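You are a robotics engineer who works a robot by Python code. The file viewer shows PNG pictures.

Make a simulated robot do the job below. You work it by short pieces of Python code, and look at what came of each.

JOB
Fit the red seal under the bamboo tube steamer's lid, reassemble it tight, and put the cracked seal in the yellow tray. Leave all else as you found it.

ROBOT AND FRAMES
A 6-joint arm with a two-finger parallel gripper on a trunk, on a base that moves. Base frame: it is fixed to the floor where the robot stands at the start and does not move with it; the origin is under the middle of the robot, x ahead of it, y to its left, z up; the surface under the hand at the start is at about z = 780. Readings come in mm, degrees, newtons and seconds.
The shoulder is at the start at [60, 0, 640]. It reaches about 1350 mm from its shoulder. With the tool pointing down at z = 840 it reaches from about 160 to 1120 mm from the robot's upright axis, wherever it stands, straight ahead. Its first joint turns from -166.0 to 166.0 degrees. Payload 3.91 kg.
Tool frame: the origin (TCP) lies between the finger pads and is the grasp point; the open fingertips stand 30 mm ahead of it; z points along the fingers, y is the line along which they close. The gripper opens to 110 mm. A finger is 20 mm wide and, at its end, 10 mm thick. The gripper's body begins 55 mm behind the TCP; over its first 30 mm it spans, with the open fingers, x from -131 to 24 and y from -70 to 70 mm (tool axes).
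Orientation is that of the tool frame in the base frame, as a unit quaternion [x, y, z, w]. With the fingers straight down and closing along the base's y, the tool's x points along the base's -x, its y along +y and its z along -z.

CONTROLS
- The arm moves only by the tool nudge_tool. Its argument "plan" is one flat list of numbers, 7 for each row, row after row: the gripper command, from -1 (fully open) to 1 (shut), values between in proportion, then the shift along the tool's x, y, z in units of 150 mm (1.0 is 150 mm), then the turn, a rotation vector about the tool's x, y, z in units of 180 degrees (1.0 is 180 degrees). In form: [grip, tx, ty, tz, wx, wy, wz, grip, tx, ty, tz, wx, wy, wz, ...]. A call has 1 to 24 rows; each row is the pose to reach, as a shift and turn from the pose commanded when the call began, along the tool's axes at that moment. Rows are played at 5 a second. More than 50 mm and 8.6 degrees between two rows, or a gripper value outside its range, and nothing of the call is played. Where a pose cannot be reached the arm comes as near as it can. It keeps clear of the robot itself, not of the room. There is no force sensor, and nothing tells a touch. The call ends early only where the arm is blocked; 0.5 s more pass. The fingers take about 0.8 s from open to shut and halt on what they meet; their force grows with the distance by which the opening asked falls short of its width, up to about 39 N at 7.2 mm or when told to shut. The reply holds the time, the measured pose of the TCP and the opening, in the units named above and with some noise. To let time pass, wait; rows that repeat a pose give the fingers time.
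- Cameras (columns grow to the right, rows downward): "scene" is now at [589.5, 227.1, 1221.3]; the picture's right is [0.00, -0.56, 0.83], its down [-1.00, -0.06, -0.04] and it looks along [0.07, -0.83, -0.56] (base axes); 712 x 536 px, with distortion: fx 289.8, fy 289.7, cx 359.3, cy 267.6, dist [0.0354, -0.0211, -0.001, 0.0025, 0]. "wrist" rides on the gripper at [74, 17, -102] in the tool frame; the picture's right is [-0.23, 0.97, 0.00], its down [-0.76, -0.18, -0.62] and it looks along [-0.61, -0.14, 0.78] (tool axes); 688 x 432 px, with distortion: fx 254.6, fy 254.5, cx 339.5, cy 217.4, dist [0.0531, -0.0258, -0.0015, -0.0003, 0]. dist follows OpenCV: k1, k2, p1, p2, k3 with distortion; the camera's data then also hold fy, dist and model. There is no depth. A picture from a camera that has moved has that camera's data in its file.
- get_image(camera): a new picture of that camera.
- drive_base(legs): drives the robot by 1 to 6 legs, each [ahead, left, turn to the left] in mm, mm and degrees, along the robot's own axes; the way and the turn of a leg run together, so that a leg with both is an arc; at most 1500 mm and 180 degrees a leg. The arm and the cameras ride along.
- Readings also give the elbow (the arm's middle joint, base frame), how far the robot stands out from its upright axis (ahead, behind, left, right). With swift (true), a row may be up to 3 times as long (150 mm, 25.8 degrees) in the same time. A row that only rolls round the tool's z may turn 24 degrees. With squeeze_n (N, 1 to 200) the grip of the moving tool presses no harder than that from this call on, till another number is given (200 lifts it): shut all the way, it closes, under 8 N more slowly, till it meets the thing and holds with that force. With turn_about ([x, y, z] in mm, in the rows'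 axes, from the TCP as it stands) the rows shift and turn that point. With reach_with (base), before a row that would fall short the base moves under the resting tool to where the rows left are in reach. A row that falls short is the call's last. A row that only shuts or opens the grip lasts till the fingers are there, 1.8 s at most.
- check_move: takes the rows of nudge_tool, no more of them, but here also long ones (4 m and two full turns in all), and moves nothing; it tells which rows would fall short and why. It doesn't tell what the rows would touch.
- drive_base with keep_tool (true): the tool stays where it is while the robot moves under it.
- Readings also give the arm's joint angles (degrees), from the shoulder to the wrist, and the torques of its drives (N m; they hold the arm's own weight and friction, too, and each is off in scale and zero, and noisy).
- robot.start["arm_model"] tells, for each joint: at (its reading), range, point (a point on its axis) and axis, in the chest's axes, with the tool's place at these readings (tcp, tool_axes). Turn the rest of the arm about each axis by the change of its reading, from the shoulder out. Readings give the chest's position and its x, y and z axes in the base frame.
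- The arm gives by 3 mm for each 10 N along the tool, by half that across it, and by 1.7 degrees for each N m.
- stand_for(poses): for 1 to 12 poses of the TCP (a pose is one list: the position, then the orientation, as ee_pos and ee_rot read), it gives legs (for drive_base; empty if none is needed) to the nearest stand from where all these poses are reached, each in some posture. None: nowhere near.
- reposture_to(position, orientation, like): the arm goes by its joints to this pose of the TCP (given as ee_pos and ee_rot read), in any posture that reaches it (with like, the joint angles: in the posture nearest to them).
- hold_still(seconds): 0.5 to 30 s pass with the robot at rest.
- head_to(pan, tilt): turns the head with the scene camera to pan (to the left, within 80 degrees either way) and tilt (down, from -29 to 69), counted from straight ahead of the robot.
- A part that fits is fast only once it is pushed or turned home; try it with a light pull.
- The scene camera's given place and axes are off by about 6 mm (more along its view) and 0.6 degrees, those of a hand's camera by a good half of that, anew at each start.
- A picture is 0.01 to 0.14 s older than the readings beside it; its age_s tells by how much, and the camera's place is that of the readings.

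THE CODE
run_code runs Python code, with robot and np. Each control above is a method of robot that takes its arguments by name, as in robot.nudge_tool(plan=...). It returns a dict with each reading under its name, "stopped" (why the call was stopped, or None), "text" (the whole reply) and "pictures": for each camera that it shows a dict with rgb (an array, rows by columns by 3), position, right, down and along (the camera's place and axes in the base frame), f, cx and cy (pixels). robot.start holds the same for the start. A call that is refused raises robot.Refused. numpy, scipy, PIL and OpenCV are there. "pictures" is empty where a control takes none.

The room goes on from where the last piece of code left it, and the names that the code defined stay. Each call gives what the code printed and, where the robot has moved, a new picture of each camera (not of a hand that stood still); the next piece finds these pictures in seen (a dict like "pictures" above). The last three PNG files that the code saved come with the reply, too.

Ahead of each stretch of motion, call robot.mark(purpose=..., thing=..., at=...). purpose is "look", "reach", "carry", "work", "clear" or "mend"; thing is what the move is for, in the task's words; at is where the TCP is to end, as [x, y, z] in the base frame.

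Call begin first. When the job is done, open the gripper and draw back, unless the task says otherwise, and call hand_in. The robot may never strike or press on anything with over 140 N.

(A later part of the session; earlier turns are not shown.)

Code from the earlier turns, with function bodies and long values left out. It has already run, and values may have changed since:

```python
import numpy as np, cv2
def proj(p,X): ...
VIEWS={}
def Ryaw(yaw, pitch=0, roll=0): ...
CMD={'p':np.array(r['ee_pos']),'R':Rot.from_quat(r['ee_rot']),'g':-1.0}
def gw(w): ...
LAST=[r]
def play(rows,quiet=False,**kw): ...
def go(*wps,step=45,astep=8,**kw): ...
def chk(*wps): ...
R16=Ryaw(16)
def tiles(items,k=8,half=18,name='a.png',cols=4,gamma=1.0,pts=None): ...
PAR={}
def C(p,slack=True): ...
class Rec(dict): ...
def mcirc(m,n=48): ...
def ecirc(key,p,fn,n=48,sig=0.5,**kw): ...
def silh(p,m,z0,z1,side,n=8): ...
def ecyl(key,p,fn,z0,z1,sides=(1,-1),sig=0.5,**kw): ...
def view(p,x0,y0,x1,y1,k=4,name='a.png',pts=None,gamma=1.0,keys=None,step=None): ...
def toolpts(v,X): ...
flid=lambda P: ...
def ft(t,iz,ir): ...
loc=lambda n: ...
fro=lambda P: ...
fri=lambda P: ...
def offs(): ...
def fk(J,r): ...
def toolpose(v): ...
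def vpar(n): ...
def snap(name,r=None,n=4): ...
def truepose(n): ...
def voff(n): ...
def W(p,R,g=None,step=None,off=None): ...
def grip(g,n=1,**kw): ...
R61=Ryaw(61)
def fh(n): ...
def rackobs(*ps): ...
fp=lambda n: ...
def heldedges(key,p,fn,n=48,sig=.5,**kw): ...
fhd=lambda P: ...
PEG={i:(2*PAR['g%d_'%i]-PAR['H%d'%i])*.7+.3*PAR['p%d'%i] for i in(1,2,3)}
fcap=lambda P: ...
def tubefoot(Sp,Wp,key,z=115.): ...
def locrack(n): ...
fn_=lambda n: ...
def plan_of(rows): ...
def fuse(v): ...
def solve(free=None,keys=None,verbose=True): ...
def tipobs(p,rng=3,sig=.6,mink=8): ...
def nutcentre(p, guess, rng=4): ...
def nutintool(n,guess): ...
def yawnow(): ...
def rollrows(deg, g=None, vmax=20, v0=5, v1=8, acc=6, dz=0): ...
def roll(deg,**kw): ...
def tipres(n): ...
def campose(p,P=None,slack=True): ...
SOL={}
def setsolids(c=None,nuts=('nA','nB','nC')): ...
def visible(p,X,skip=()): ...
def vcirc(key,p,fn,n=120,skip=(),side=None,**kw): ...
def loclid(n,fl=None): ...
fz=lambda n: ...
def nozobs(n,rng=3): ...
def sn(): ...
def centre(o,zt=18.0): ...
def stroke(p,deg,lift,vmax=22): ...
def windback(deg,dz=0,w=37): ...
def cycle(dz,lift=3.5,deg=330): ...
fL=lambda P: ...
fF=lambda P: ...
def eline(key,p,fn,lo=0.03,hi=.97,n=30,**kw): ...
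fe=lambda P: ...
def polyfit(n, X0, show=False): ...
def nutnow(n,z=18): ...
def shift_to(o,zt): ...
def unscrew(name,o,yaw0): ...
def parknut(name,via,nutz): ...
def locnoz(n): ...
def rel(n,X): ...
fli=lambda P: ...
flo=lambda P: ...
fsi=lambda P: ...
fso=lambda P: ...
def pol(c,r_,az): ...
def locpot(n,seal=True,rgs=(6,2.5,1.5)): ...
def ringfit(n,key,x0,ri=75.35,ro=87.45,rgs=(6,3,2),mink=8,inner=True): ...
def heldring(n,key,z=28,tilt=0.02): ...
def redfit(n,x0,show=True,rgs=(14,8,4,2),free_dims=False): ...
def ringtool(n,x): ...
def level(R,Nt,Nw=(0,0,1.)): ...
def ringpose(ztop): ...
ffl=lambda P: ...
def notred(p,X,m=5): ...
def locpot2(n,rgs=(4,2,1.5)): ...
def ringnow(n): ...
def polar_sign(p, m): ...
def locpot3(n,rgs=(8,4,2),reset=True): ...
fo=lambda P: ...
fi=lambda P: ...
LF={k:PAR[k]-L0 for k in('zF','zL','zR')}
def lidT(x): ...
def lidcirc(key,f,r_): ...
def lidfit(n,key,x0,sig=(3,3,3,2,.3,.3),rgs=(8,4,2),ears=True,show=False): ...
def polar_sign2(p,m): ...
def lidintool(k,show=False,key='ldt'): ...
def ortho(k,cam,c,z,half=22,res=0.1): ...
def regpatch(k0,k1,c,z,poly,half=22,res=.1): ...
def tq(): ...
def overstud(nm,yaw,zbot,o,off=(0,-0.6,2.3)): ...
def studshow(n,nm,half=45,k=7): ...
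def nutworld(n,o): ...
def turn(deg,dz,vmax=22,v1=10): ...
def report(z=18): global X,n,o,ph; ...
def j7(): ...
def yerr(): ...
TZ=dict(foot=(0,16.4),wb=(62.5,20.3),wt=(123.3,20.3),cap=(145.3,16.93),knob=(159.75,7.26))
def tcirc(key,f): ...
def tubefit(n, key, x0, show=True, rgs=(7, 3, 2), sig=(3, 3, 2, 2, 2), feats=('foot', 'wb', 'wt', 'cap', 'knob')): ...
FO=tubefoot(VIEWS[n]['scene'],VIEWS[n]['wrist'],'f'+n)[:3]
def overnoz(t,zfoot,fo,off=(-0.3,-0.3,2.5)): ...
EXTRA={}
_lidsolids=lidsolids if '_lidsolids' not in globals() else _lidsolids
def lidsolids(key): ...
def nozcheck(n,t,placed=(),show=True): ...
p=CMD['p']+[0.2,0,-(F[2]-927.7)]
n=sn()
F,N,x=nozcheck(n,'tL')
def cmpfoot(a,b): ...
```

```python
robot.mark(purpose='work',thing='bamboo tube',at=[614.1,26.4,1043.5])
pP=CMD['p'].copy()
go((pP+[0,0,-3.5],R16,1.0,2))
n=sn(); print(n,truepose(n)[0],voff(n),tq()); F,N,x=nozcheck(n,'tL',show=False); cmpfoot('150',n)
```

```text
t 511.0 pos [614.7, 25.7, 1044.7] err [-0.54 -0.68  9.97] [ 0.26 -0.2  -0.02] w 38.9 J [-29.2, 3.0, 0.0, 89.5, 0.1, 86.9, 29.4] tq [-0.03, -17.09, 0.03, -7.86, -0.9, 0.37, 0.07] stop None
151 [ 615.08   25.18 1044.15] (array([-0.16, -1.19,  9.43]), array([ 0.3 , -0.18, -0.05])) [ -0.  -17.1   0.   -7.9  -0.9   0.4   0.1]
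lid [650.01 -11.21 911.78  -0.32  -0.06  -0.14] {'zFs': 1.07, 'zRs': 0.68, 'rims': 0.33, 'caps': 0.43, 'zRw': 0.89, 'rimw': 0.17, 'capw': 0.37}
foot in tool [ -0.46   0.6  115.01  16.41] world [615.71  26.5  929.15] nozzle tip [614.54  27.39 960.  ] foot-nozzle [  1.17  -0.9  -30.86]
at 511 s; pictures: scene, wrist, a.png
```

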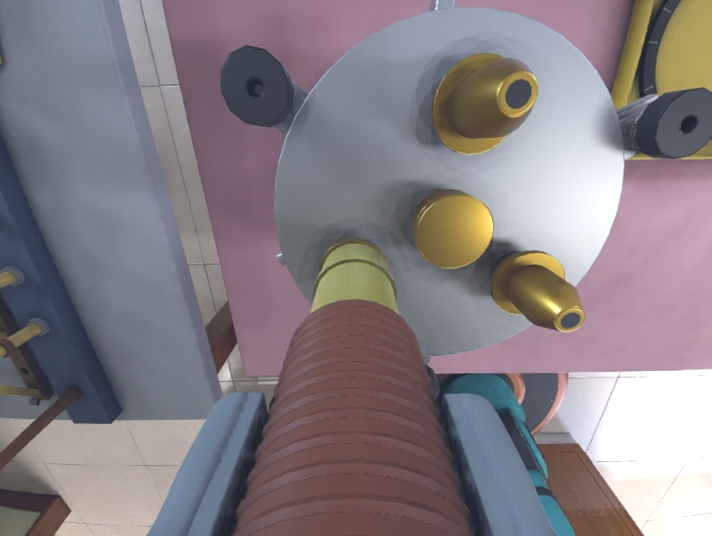

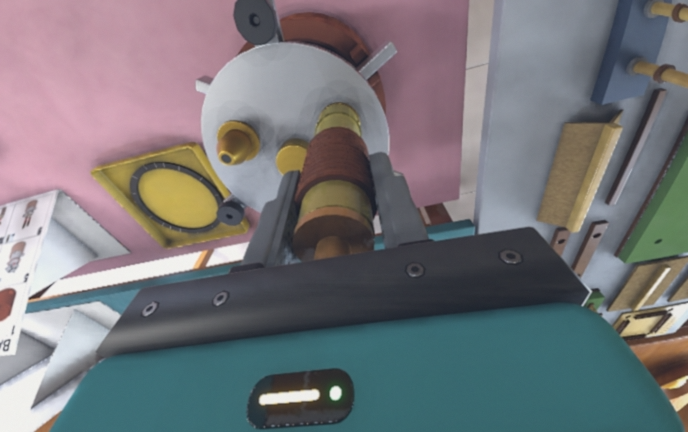

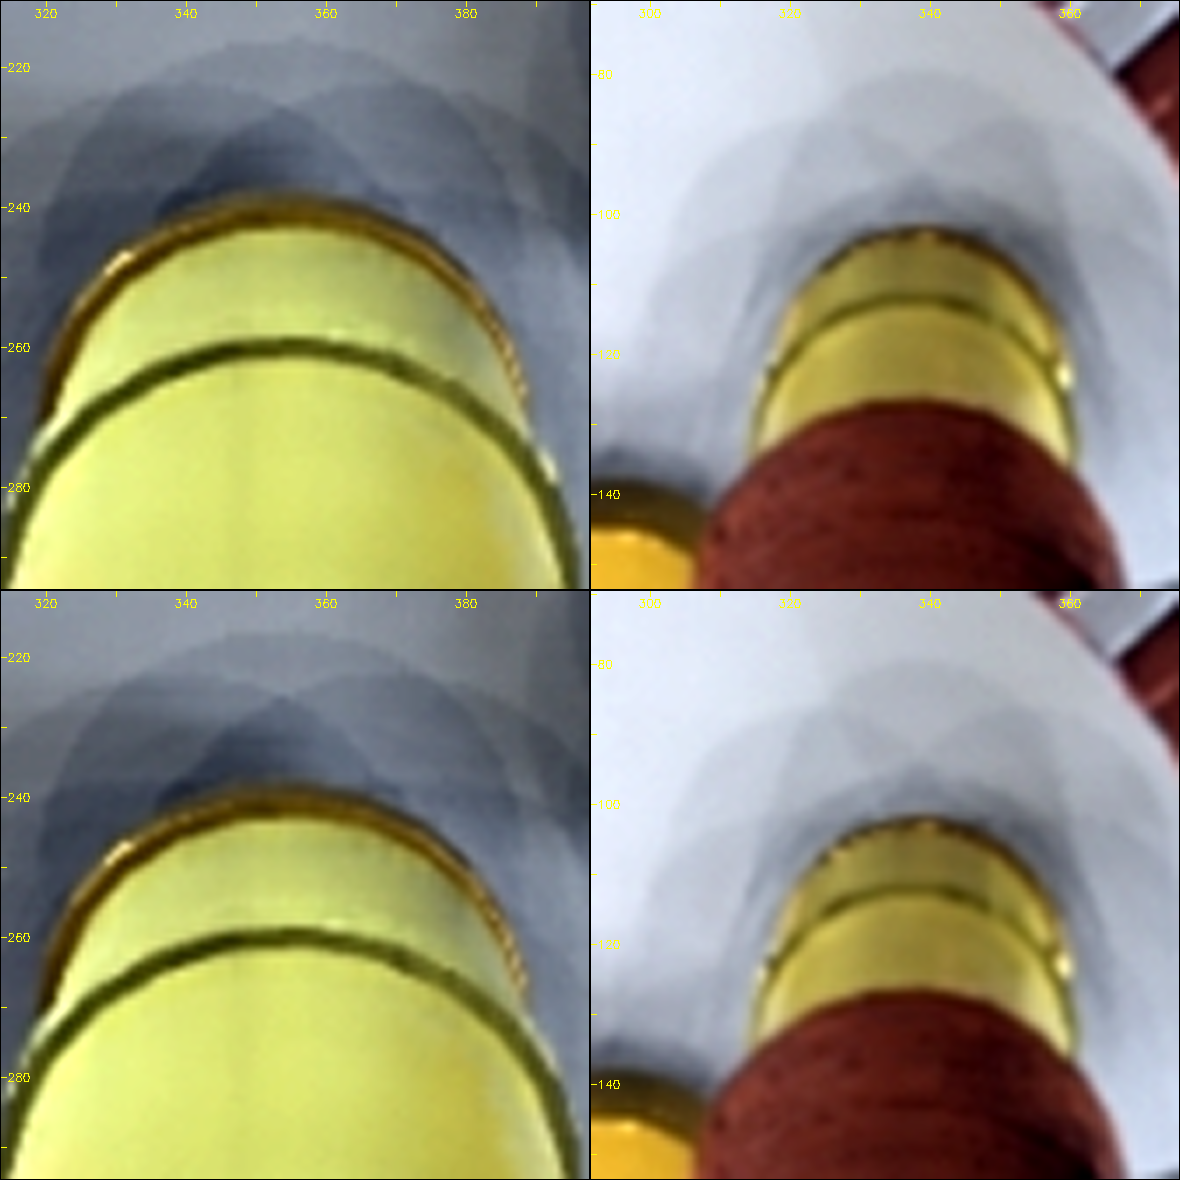

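```python
go((np.r_[pP[:2],1044.8],R16,1.0,4))
n=sn(); print(n,truepose(n)[0],voff(n),tq()); F,N,x=nozcheck(n,'tL',show=False); cmpfoot('151',n)
```

```text
t 512.1 pos [614.2, 26.4, 1047.3] err [-1.04  0.02  2.5 ] [ 0.26 -0.2  -0.02] w 38.9 J [-29.3, 2.9, 0.0, 89.4, -0.1, 87.1, 29.5] tq [-1.24, -31.53, -0.29, -19.28, -0.6, 0.58, 0.11] stop None
152 [ 614.37   25.73 1046.36] (array([-0.87, -0.65,  1.56]), array([ 0.23, -0.25, -0.06])) [ -1.2 -31.5  -0.3 -19.3  -0.6   0.6   0.1]
lid [649.43 -10.86 912.41  -0.39  -0.04  -0.15] {'zFs': 1.01, 'zRs': 0.26, 'rims': 0.38, 'caps': 0.4, 'zRw': 1.05, 'rimw': 0.16, 'capw': 0.3}
foot in tool [ -0.52   0.6  115.02  16.41] world [615.2   26.91 931.35] nozzle tip [614.    27.76 960.64] foot-nozzle [  1.21  -0.86 -29.29]
at 512 s; pictures: scene, wrist, a.png
```

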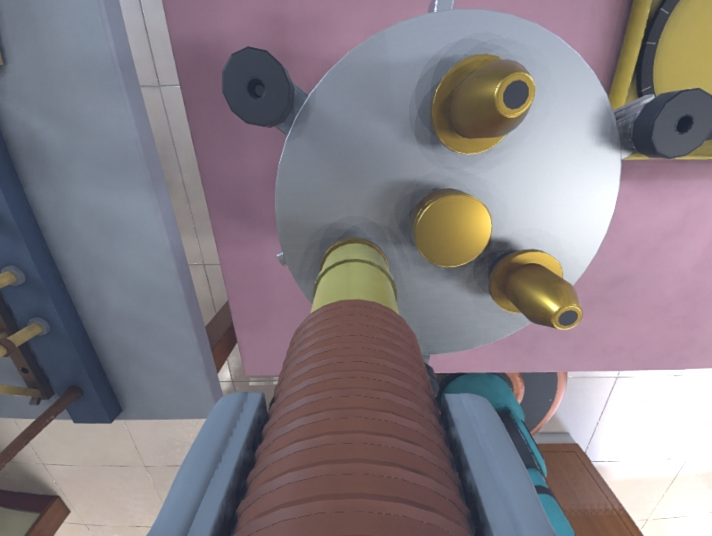

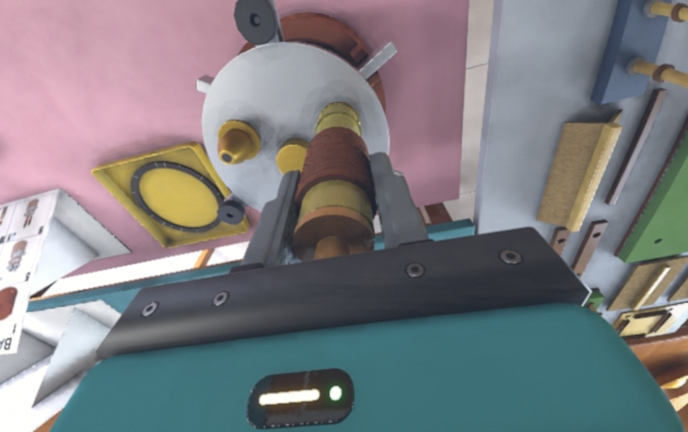

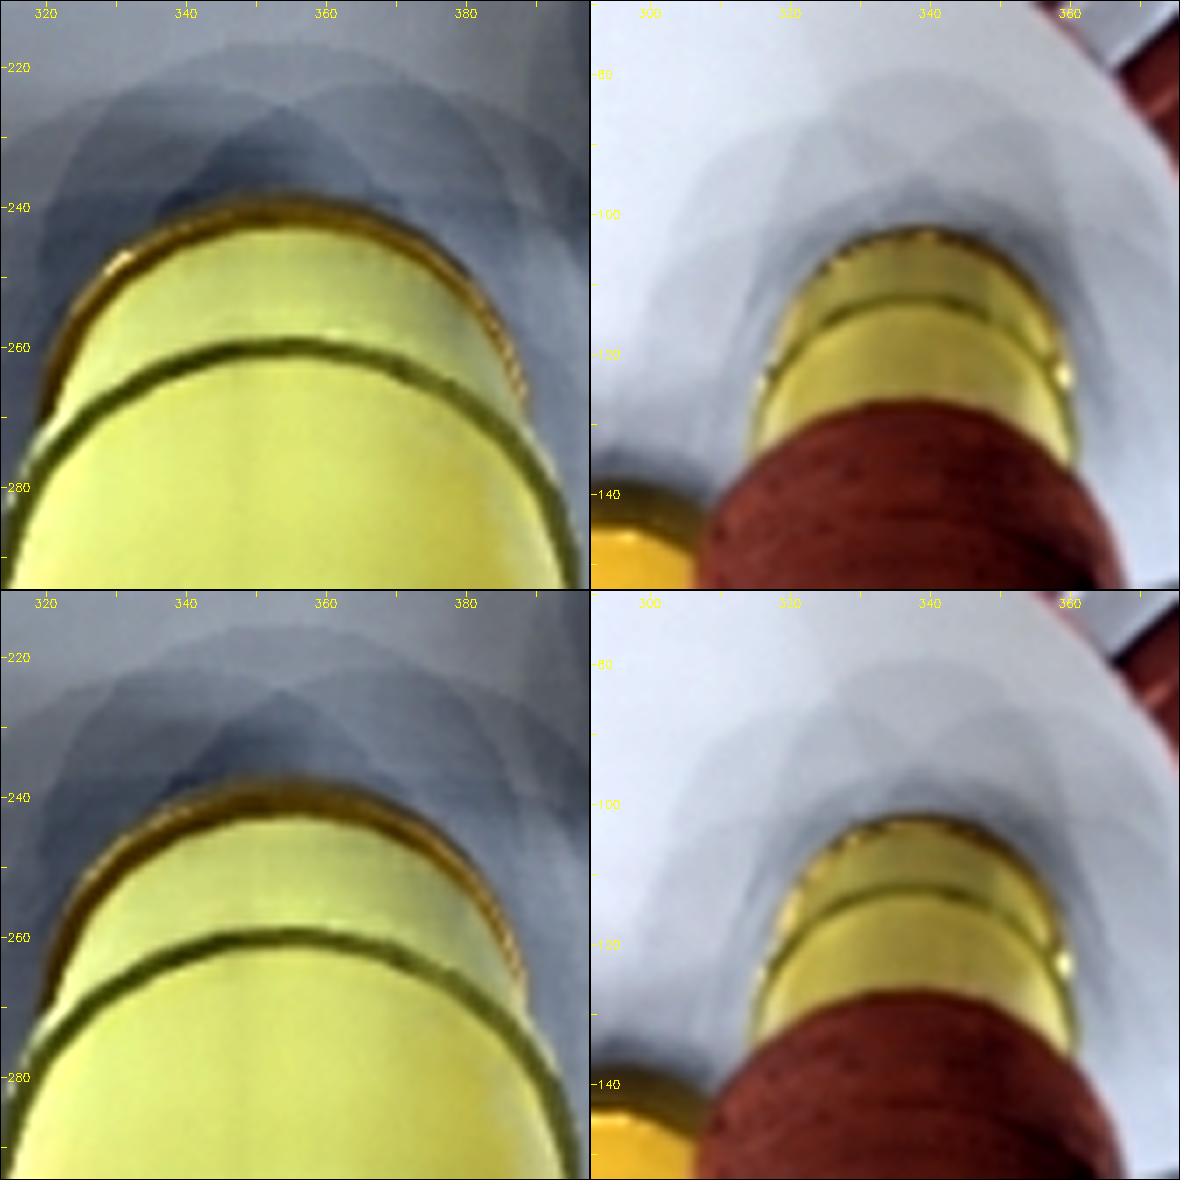

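```python
it=[]
for k in('15','151'):
    it.append((VIEWS[k]['wrist'],(338,195),[])); it.append((VIEWS[k]['scene'],(352,330),[]))
tiles(it,k=4,half=85,cols=2)
def prof(k,c,x0,x1,y0,y1):
    im=VIEWS[k][c]['rgb'].astype(float)[y0:y1,x0:x1].mean(1); g=np.linalg.norm(np.diff(im,axis=0),axis=1); out=[]
    for i in range(1,len(g)-1):
        if g[i]>8 and g[i]>=g[i-1] and g[i]>g[i+1]: out.append(round(y0+i+.5+.5*(g[i-1]-g[i+1])/(g[i-1]-2*g[i]+g[i+1]),2))
    return out
for k in('15','17','148','150','151','152'): print(k,prof(k,'wrist',335,341,95,250),prof(k,'scene',350,358,230,310))
for k in('15','151'):
    t,R=truepose(k)
    for nm,(h,r_) in TZ.items():
        print(k,nm,[np.round(proj(C(VIEWS[k]['wrist']),t+R.apply([r_+dx,4*r_/17,115-h+dz]))[1],2) for dx,dz in((0,0),(1,0),(0,1))])
```

```text
15 [np.float64(101.47), np.float64(103.58), np.float64(111.79), np.float64(114.06), np.float64(127.61), np.float64(130.2), np.float64(165.72), np.float64(182.73), np.float64(208.49), np.float64(210.55), np.float64(218.82)] [np.float64(242.44), np.float64(246.46), np.float64(262.58), np.float64(265.65), np.float64(305.12)]
17 [np.float64(104.72), np.float64(112.87), np.float64(114.42), np.float64(127.7), np.float64(141.41), np.float64(146.3), np.float64(148.43), np.float64(158.42), np.float64(160.5), np.float64(162.54), np.float64(164.54), np.float64(167.27), np.float64(169.43), np.float64(171.97), np.float64(174.79), np.float64(177.04), np.float64(182.87), np.float64(208.63), np.float64(210.54), np.float64(218.72), np.float64(240.57)] [np.float64(246.56), np.float64(262.91), np.float64(266.4), np.float64(306.17)]
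148 [np.float64(103.55), np.float64(110.66), np.float64(112.91), np.float64(125.67), np.float64(131.24), np.float64(142.5), np.float64(144.55), np.float64(149.56), np.float64(153.53), np.float64(159.54), np.float64(161.52), np.float64(163.91), np.float64(166.44), np.float64(168.6), np.float64(173.53), np.float64(179.28), np.float64(185.14), np.float64(214.27), np.float64(235.73)] [np.float64(244.42), np.float64(249.75), np.float64(260.25), np.float64(263.38), np.float64(300.8), np.float64(304.01)]
150 [np.float64(101.5), np.float64(113.24), np.float64(126.37), np.float64(173.98), np.float64(179.51), np.float64(184.73), np.float64(204.36), np.float64(206.56), np.float64(214.49)] [np.float64(238.2), np.float64(240.07), np.float64(243.25), np.float64(258.55), np.float64(261.58), np.float64(298.92), np.float64(306.34)]
151 [np.float64(101.49), np.float64(113.22), np.float64(126.36), np.float64(173.76), np.float64(179.5), np.float64(184.82), np.float64(204.38), np.float64(206.55), np.float64(214.48)] [np.float64(237.97), np.float64(240.21), np.float64(243.29), np.float64(258.56), np.float64(261.6), np.float64(298.95), np.float64(306.34)]
152 [np.float64(101.47), np.float64(113.25), np.float64(126.37), np.float64(173.82), np.float64(179.51), np.float64(184.86), np.float64(204.35), np.float64(206.54), np.float64(214.46)] [np.float64(237.37), np.float64(239.07), np.float64(243.2), np.float64(258.55), np.float64(261.58), np.float64(298.9), np.float64(306.37)]
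15 foot [np.float64(105.25), np.float64(103.95), np.float64(104.89)]
15 wb [np.float64(128.06), np.float64(126.43), np.float64(127.47)]
15 wt [np.float64(179.23), np.float64(177.2), np.float64(178.03)]
15 cap [np.float64(218.13), np.float64(216.04), np.float64(216.43)]
15 knob [np.float64(266.74), np.float64(264.86), np.float64(264.5)]
151 foot [np.float64(105.25), np.float64(103.95), np.float64(104.89)]
151 wb [np.float64(128.06), np.float64(126.43), np.float64(127.47)]
151 wt [np.float64(179.23), np.float64(177.2), np.float64(178.03)]
151 cap [np.float64(218.13), np.float64(216.04), np.float64(216.43)]
151 knob [np.float64(266.74), np.float64(264.86), np.float64(264.5)]
at 512 s; pictures: a.png
```

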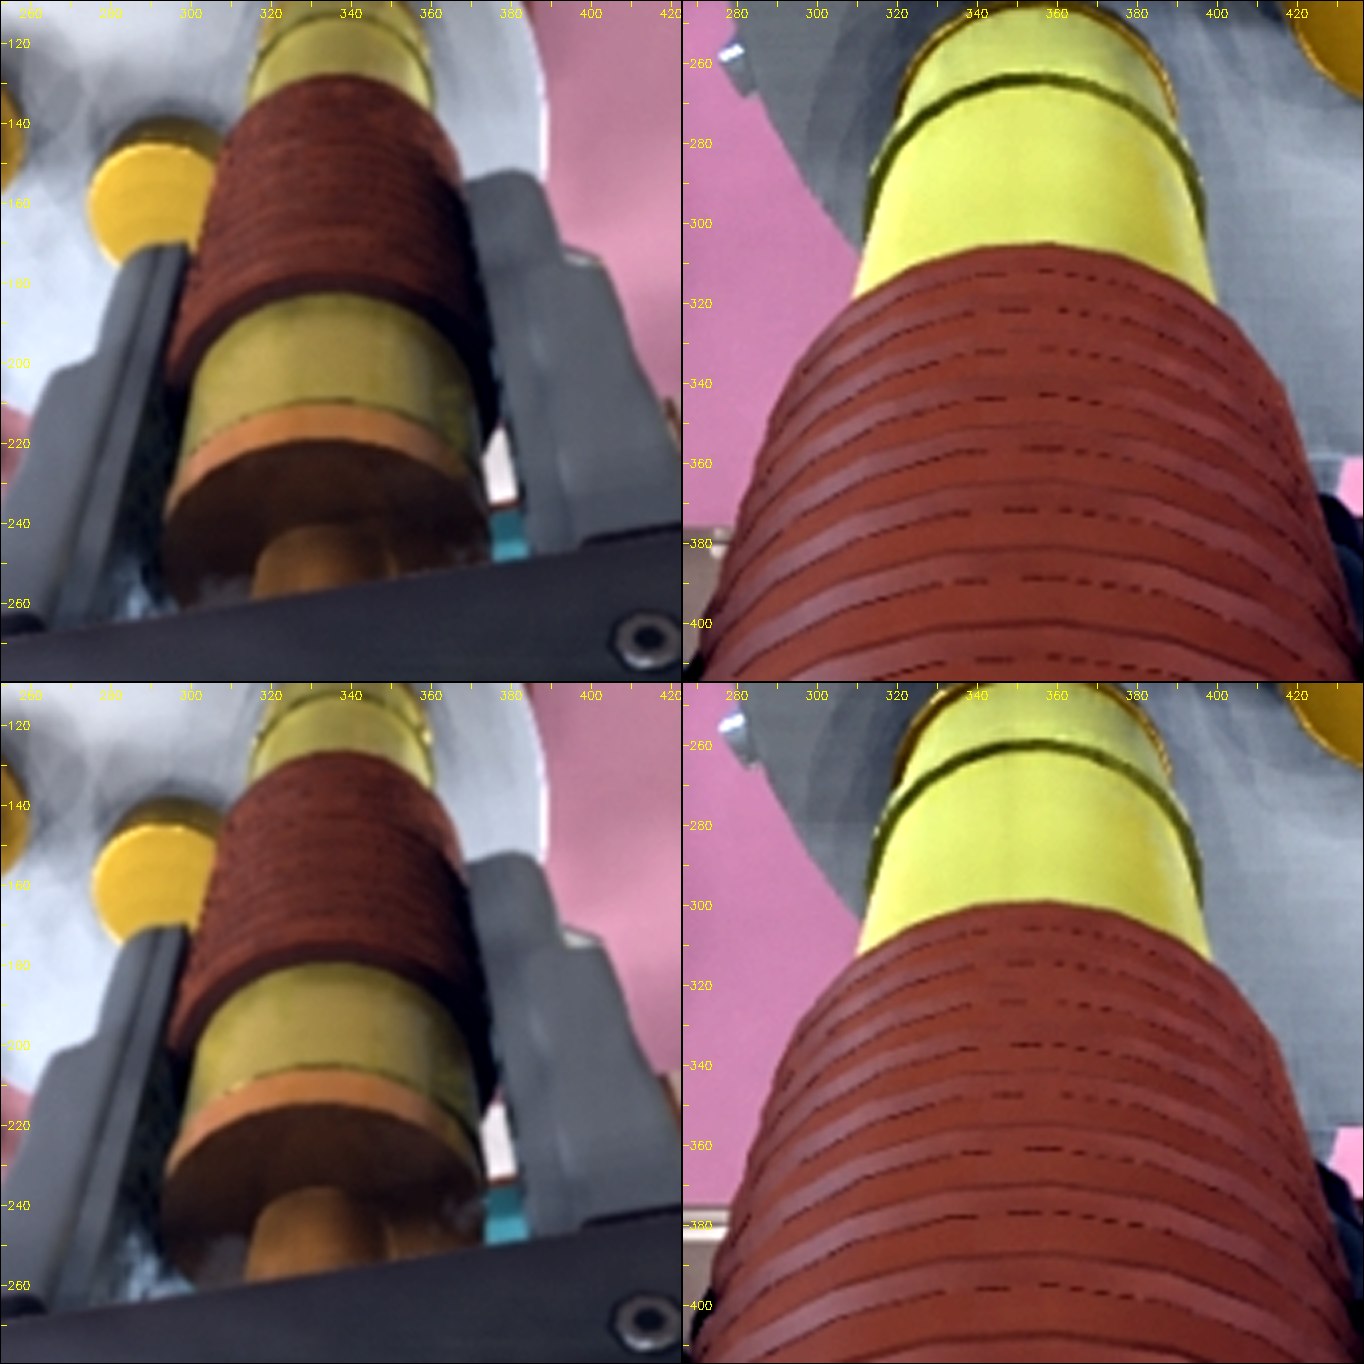

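```python
go((np.r_[pP[:2],1039.5],R16,1.0,4)); 
n=sn(); print(n,truepose(n)[0],prof(n,'scene',350,358,230,310)[:4])
robot.mark(purpose='clear',thing='bamboo tube',at=[614.1,26.4,1132])
play([(np.r_[pP[:2],1040.5],R16,gw(58))])
tp=PEG[2]+[0,0.5]; p0=CMD['p'].copy()
robot.mark(purpose='reach',thing='bamboo tube',at=[tp[0],tp[1],833])
wps=[(np.r_[p0[:2],1122],R16,gw(58),35),([628,-45,1138],Ryaw(20),gw(58)),([700,-380,1060],Ryaw(42),gw(58)),([758,-660,965],Ryaw(59),gw(58)),([tp[0],tp[1],920],R61,gw(58),25)]
chk(*wps); go(*wps)
n=sn(); print(n,truepose(n)[0],voff(n),tq()); x=tubefit(n,'tb',[*PEG[2],717.5,0,0])
```

```text
t 512.7 pos [614.7, 25.8, 1045.0] err [-0.54 -0.58  5.5 ] [ 0.16 -0.32 -0.02] w 38.9 J [-29.3, 3.0, 0.0, 89.5, -0.1, 87.1, 29.5] tq [-1.17, -27.45, -0.22, -16.76, -0.5, -0.13, 0.09] stop None
153 [ 614.41   25.95 1044.71] [np.float64(238.22), np.float64(240.25), np.float64(243.23), np.float64(258.55)]
t 513.5 pos [613.6, 25.5, 1043.5] err [-1.64 -0.88  3.  ] [ 0.15 -0.21 -0.02] w 58.2 J [-29.4, 3.0, 0.0, 89.6, -0.2, 87.0, 29.6] tq [-1.31, -28.63, -0.05, -19.83, -0.35, -0.23, 0.09] stop None
23 every row is in reach
t 519.3 pos [764.5, -701.2, 923.3] err [-2.19  0.31  3.3 ] [ 0.31 -0.08  0.18] w 58.2 J [41.3, 6.4, 0.0, 98.2, 0.3, 75.3, -86.5] tq [-1.39, -32.37, -0.42, -18.94, -0.18, -0.21, 0.09] stop None
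154 [ 765.45 -700.89  923.54] (array([-1.25,  0.62,  3.54]), array([ 0.26, -0.08,  0.17])) [ -1.4 -32.4  -0.4 -18.9  -0.2  -0.2   0.1]
tube [ 767.57 -699.72  717.29   -0.33    0.37] {'foots': 0.78, 'wbs': 0.15, 'wts': 0.64, 'caps': 0.45, 'knobs': 0.63, 'footw': 0.37, 'wbw': 0.33, 'capw': 0.69, 'knobw': 0.66}
at 519 s; pictures: scene, wrist, a.png
```

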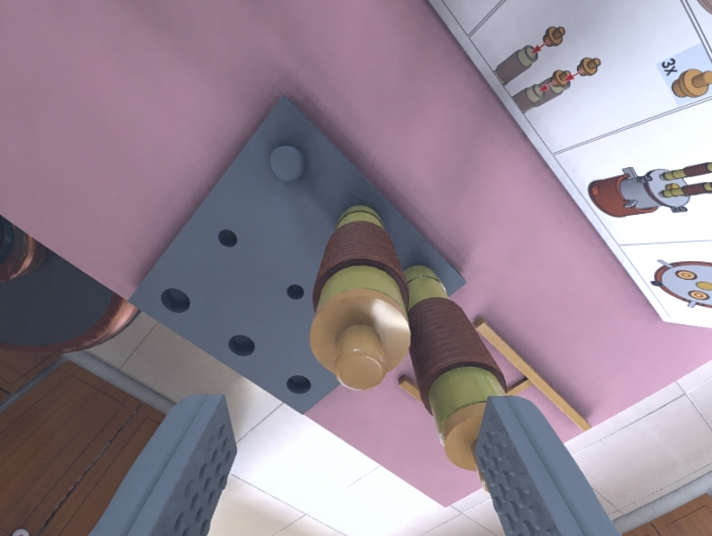

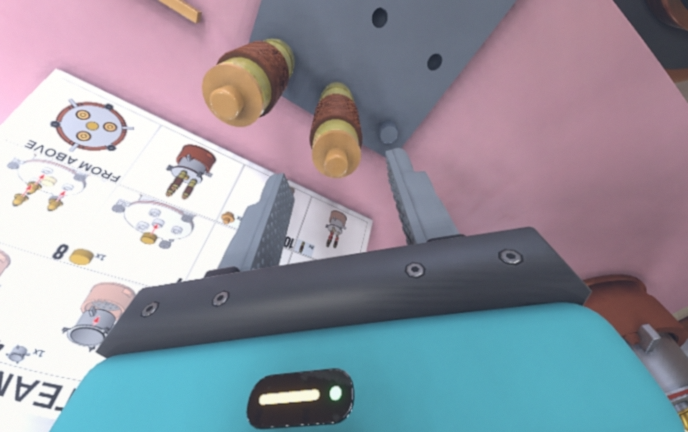

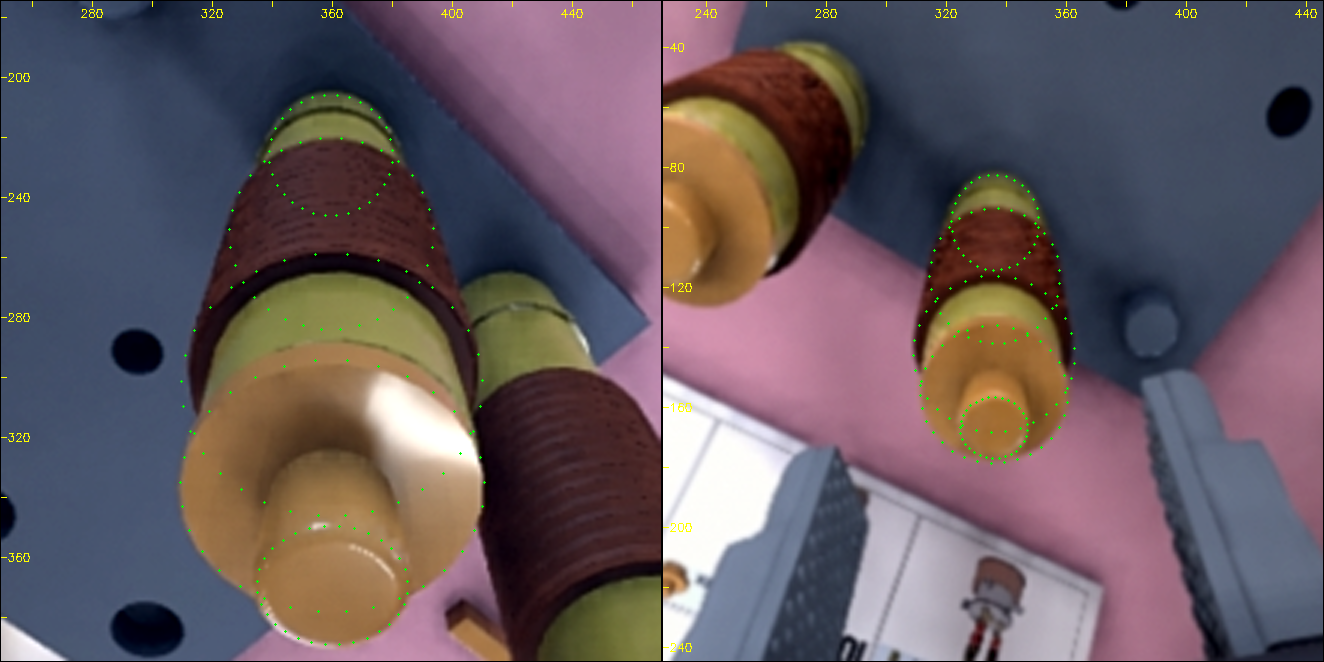

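```python
def taketube(x):
    global n,FO
    p=np.r_[x[:2]+[-0.5,-0.1],829.5]
    go((p+[0,0,30],R61,gw(56),30),(p,R61,gw(52),16))
    n=sn(); e=rel(n,np.r_[x[:2],832.7]); f=tubefoot(VIEWS[n]['scene'],VIEWS[n]['wrist'],'f'+n); print(n,truepose(n)[0],voff(n),e,f)
    d=0.4*(e[:2]+f[:2]); assert np.hypot(*d)<4
    p=CMD['p']+R61.apply([d[0],d[1],0])
    play([(p,R61,gw(44)),(p,R61,1.0),(p,R61,1.0)])
    n=sn(); FO=tubefoot(VIEWS[n]['scene'],VIEWS[n]['wrist'],'f'+n)[:3]; print(n,truepose(n)[0],FO,LAST[0]['width'],prof(n,'wrist',335,341,195,230))
taketube(x)
```

```text
t 521.0 pos [766.3, -698.5, 832.4] err [-0.77  1.32  2.9 ] [ 0.16 -0.04  0.08] w 51.7 J [41.0, 8.5, 0.0, 105.3, 0.3, 66.0, -86.2] tq [-1.22, -34.16, -0.25, -18.25, -0.11, -0.21, 0.04] stop None
155 [ 766.6  -697.93  832.17] (array([-0.47,  1.9 ,  2.67]), array([ 0.18, -0.06,  0.13])) [ 1.1  -1.72 -0.54] [  2.06  -1.78 115.57  16.81]
t 522.0 pos [767.2, -701.5, 832.0] err [-0.48  0.11  2.5 ] [0.45 0.13 0.18] w 39.1 J [41.3, 8.7, 0.0, 105.1, 0.5, 66.3, -86.5] tq [-0.73, -32.67, -0.25, -17.97, -0.12, -0.17, 0.03] stop None
156 [ 767.27 -700.76  832.42] [  1.95  -0.25 115.7 ] 39.1 [np.float64(206.19), np.float64(214.28)]
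at 522 s; pictures: scene, wrist
```

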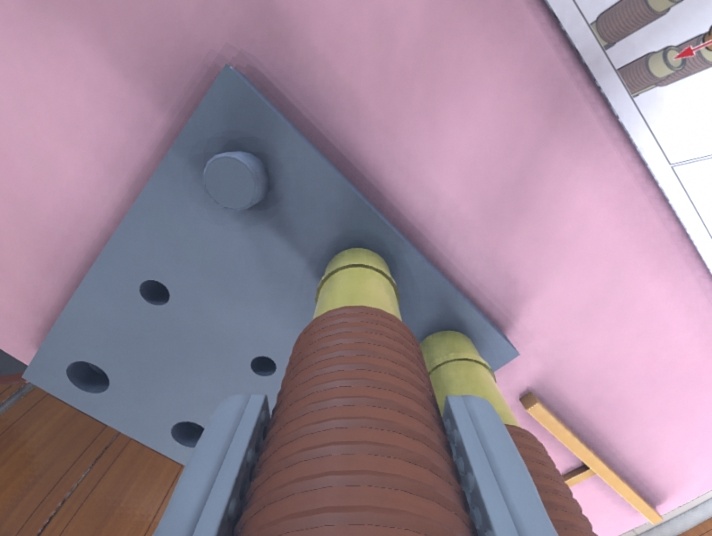

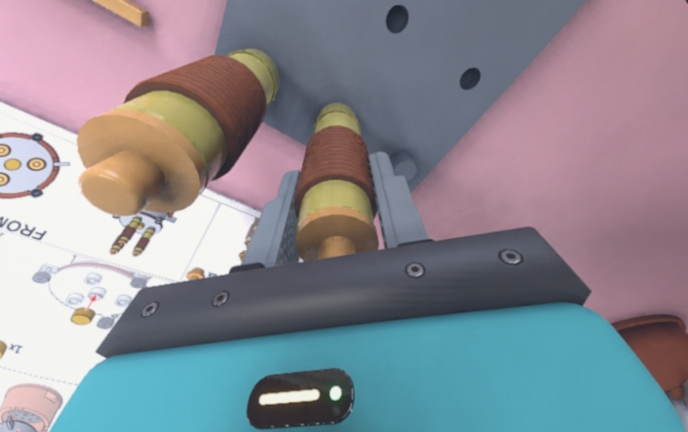

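```python
LSH=np.array([0.2,0.0])
pH=overnoz('tR',970,FO)
robot.mark(purpose='carry',thing='bamboo tube',at=[633.9,-61.1,1043])
p0=CMD['p']
wps=[(p0+[0,0,28],R61,1.0,20),(p0+[-6,28,110],Ryaw(57),1.0),([702,-430,1065],Ryaw(38),1.0),([648,-140,1116],Ryaw(20),1.0),(pH+[0,-3,22],R16,1.0,35),(pH,R16,1.0,16)]
chk(*wps); go(*wps)
n=sn(); print(n,truepose(n)[0],voff(n),tq()); F,N,x=nozcheck(n,'tR',placed=('tL',))
_=nozcheck('11','tR',placed=('tL',),show=False); print(prof('11','wrist',335,341,195,230),truepose('11')[0][2]-_[2][2])
```

```text
21 every row is in reach
t 527.4 pos [633.8, -60.5, 1083.3] err [-2.19 -0.43  0.1 ] [-0.08 -0.24 -0.02] w 39.1 J [-22.0, -0.7, 0.0, 89.5, -0.2, 91.0, 22.1] tq [-0.97, -25.76, -0.34, -19.44, -0.42, -0.35, 0.06] stop None
157 [ 634.44  -60.26 1083.76] (array([-1.55, -0.19,  0.55]), array([-0.14, -0.17, -0.01])) [ -1.  -25.8  -0.3 -19.4  -0.4  -0.4   0.1]
lid [649.26 -10.99 912.35  -1.33   0.01  -0.11] {'zFs': 1.16, 'rims': 0.3, 'caps': 0.53, 'rimw': 0.26, 'capw': 0.38}
foot in tool [  1.88  -0.1  115.74  16.87] world [633.01 -61.15 968.01] nozzle tip [632.37 -60.3  960.79] foot-nozzle [ 0.64 -0.86  7.23]
lid [648.73 -11.3  912.38  -1.3   -0.05  -0.08] {'zFs': 1.2, 'rims': 0.24, 'caps': 0.4, 'rimw': 0.4, 'capw': 0.38}
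foot in tool [ -0.25  -0.1  116.48  17.37] world [632.18 -61.23 927.27] nozzle tip [631.89 -60.57 960.86] foot-nozzle [  0.28  -0.66 -33.59]
[np.float64(210.45), np.float64(212.43), np.float64(219.96)] 131.37464525888367
at 527 s; pictures: scene, wrist, a.png
```

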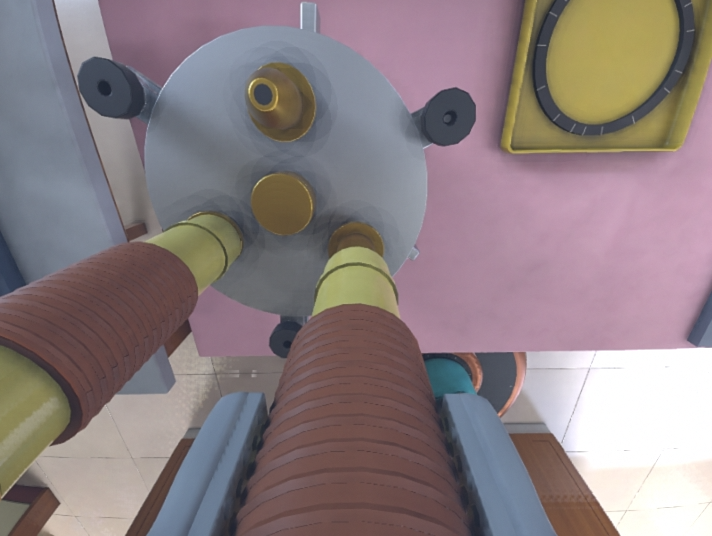

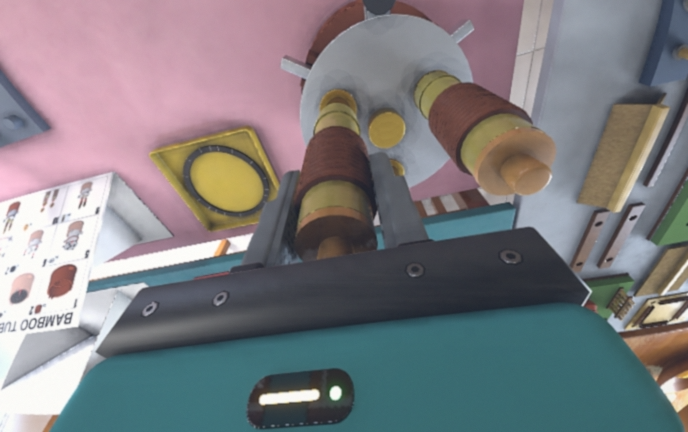

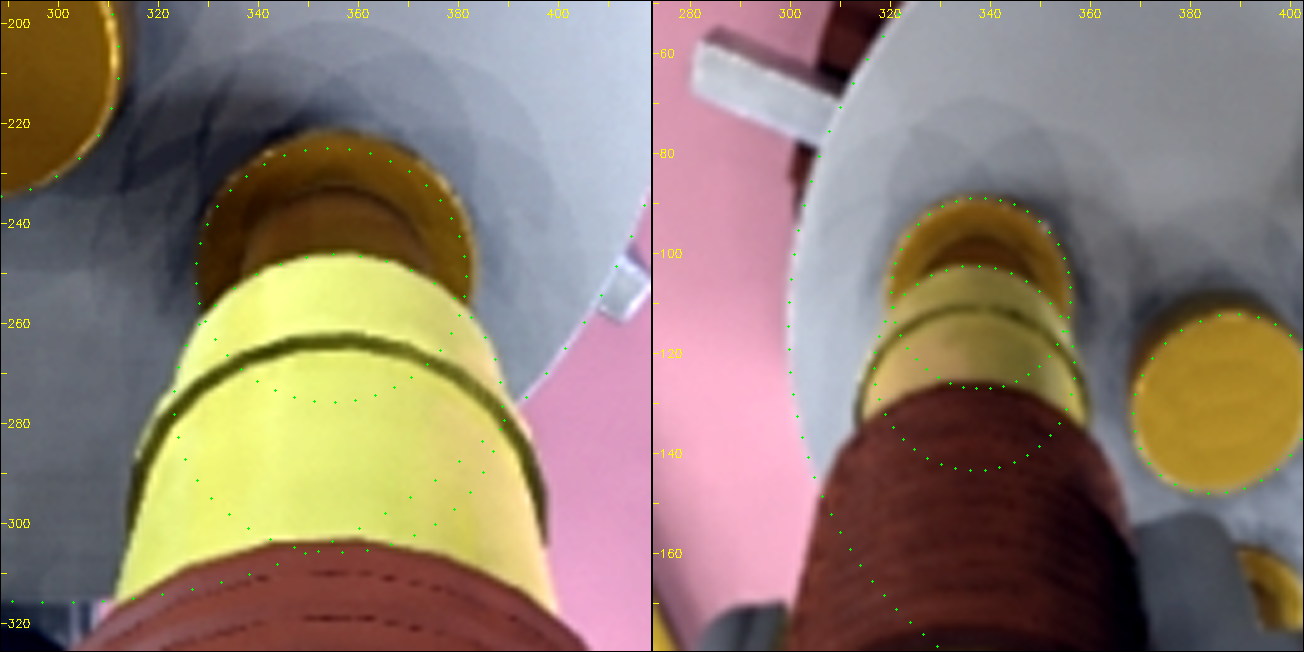

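```python
p=np.r_[CMD['p'][:2]+[-0.5,0.2],1036.3]
go((p+[0,0,14],R16,1.0,12),(p,R16,1.0,5))
n=sn(); print(n,truepose(n)[0],voff(n),tq()); F,N,x=nozcheck(n,'tR',placed=('tL',),show=False); cmpfoot('11',n)
for k in('11',n): print(k,[float(a) for a in prof(k,'wrist',335,341,95,230)],[float(a) for a in prof(k,'scene',350,358,230,310)])
print(truepose(n)[0][2]-x[2])
```

```text
t 529.3 pos [635.2, -61.3, 1043.2] err [-0.29 -1.43  6.9 ] [ 0.27 -0.31  0.1 ] w 39.1 J [-21.9, -1.1, 0.0, 94.1, 0.1, 86.4, 22.0] tq [-1.3, -18.5, -0.02, -11.82, -0.5, 0.03, 0.09] stop None
158 [ 634.95  -60.79 1043.72] (array([-0.54, -0.93,  7.42]), array([ 0.28, -0.26,  0.02])) [ -1.3 -18.5  -0.  -11.8  -0.5   0.    0.1]
lid [650.04 -11.54 912.32   0.75  -0.05   0.06] {'zFs': 0.66, 'rims': 0.21, 'caps': 0.18, 'rimw': 0.2, 'capw': 0.61}
foot in tool [  0.38   0.02 114.26  15.9 ] world [635.1  -60.32 929.47] nozzle tip [635.1  -61.37 960.85] foot-nozzle [  0.01   1.05 -31.39]
11 [97.6, 99.6, 104.44, 107.55, 116.82, 130.57, 179.55, 185.04, 190.09, 210.45, 212.43, 219.96] [240.49, 255.54, 258.76, 295.48, 302.08]
158 [100.38, 102.46, 112.28, 125.5, 173.98, 179.9, 184.93, 204.74, 206.35, 214.63] [241.71, 246.44, 258.44, 262.05, 265.45, 303.37]
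131.4042565511079
at 529 s; pictures: scene, wrist, a.png
```

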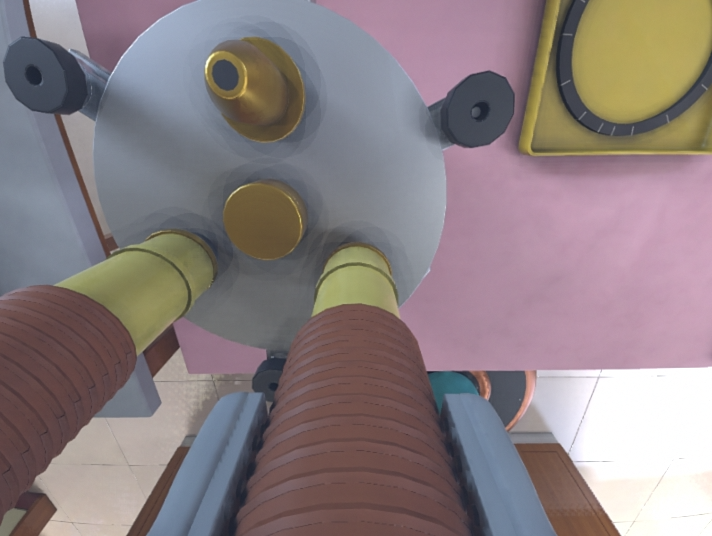

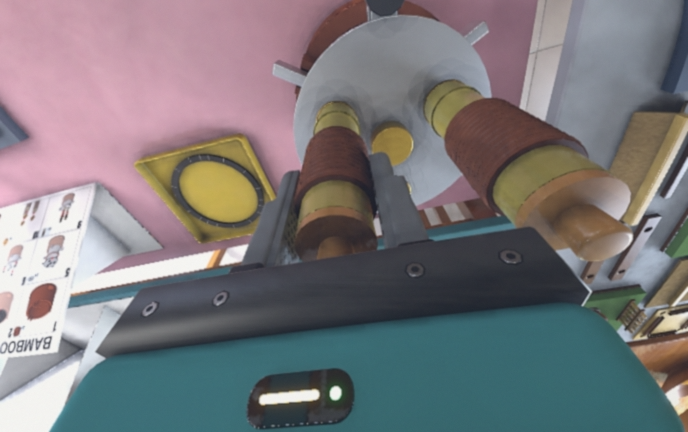

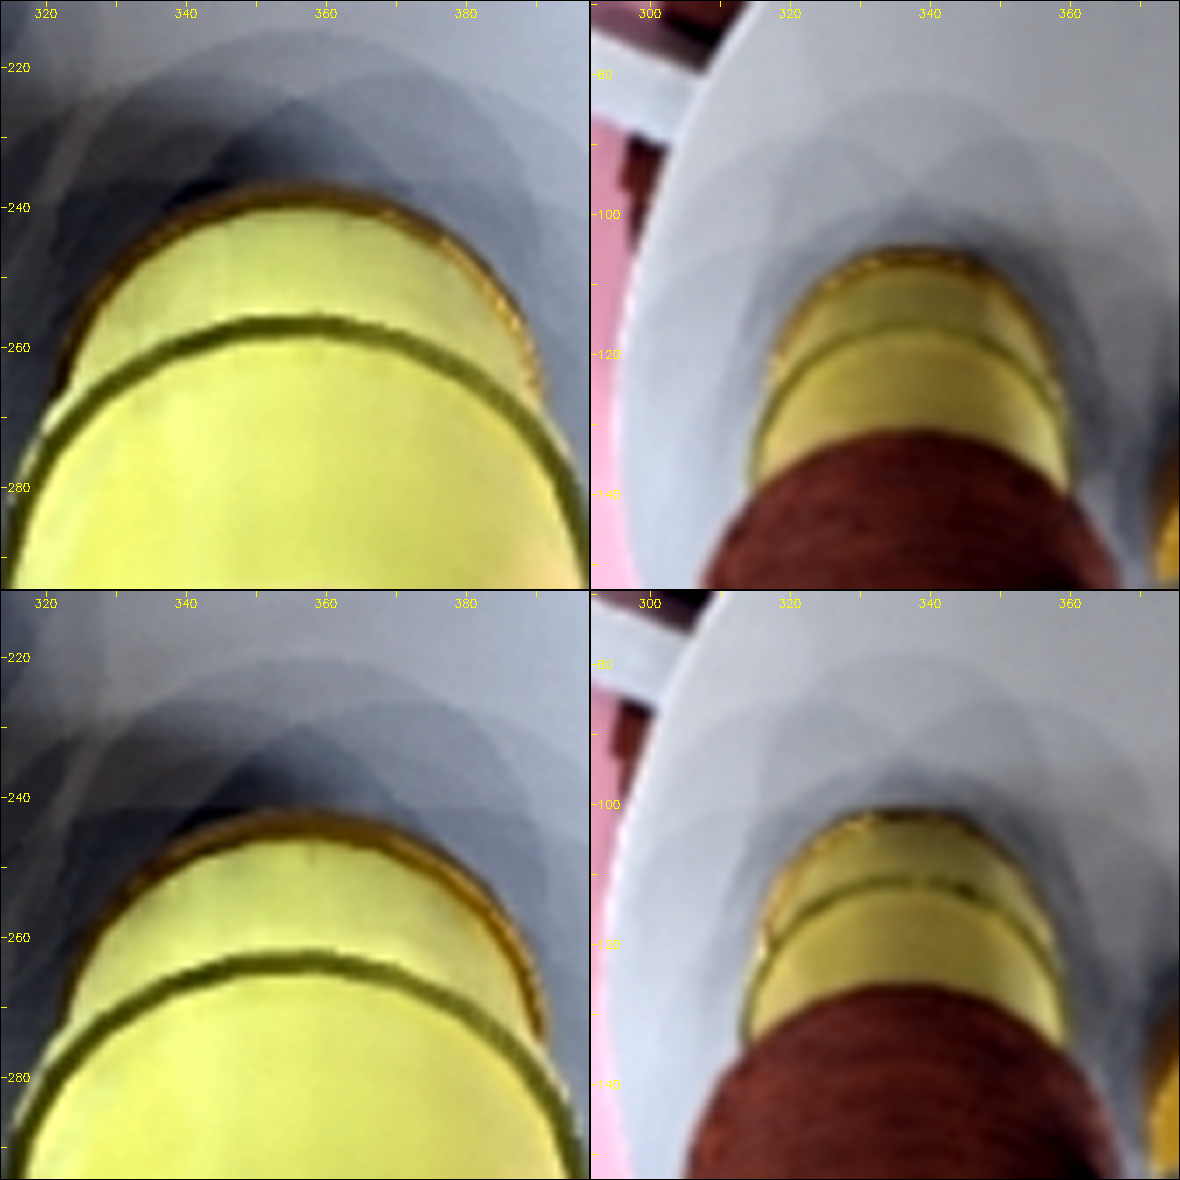

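```python
robot.mark(purpose='clear',thing='bamboo tube',at=[635,-61,1132])
p0=CMD['p'].copy()
play([(np.r_[p0[:2],1039.5],R16,1.0),(np.r_[p0[:2],1040.0],R16,gw(58))])
tp=PEG[3]+[0.5,0.5]
robot.mark(purpose='reach',thing='bamboo tube',at=[tp[0],tp[1],833])
wps=[(np.r_[p0[:2],1122],R16,gw(58),35),([650,-130,1138],Ryaw(20),gw(58)),([722,-450,1070],Ryaw(42),gw(58)),([778,-728,985],Ryaw(59),gw(58)),([tp[0],tp[1],920],R61,gw(58),25)]
chk(*wps); go(*wps)
n=sn(); print(n,truepose(n)[0],voff(n),tq()); x=tubefit(n,'tb',[*PEG[3],717.5,0,0])
```

```text
t 530.1 pos [635.6, -60.7, 1041.1] err [ 0.11 -0.83  1.1 ] [0.34 0.05 0.1 ] w 58.1 J [-21.8, -1.1, 0.0, 94.3, 0.2, 86.5, 21.9] tq [-0.99, -24.87, -0.33, -19.7, -0.26, -0.28, 0.07] stop None
24 every row is in reach
t 535.9 pos [788.4, -768.6, 921.7] err [ 0.3  -0.58  1.7 ] [ 0.22 -0.14  0.08] w 58.1 J [45.5, 11.1, 0.0, 92.3, 0.4, 76.3, -90.5] tq [-1.64, -37.39, -0.13, -19.05, -0.18, -0.17, 0.14] stop None
159 [ 788.71 -768.21  922.12] (array([ 0.61, -0.19,  2.12]), array([ 0.22, -0.2 ,  0.05])) [ -1.6 -37.4  -0.1 -19.   -0.2  -0.2   0.1]
tube [ 788.76 -767.99  717.12    1.22   -0.05] {'foots': 0.78, 'wbs': 0.22, 'wts': 0.72, 'caps': 0.53, 'knobs': 0.38, 'footw': 0.29, 'wbw': 0.59, 'wtw': 2.06, 'capw': 0.88, 'knobw': 0.63}
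at 536 s; pictures: scene, wrist, a.png
```

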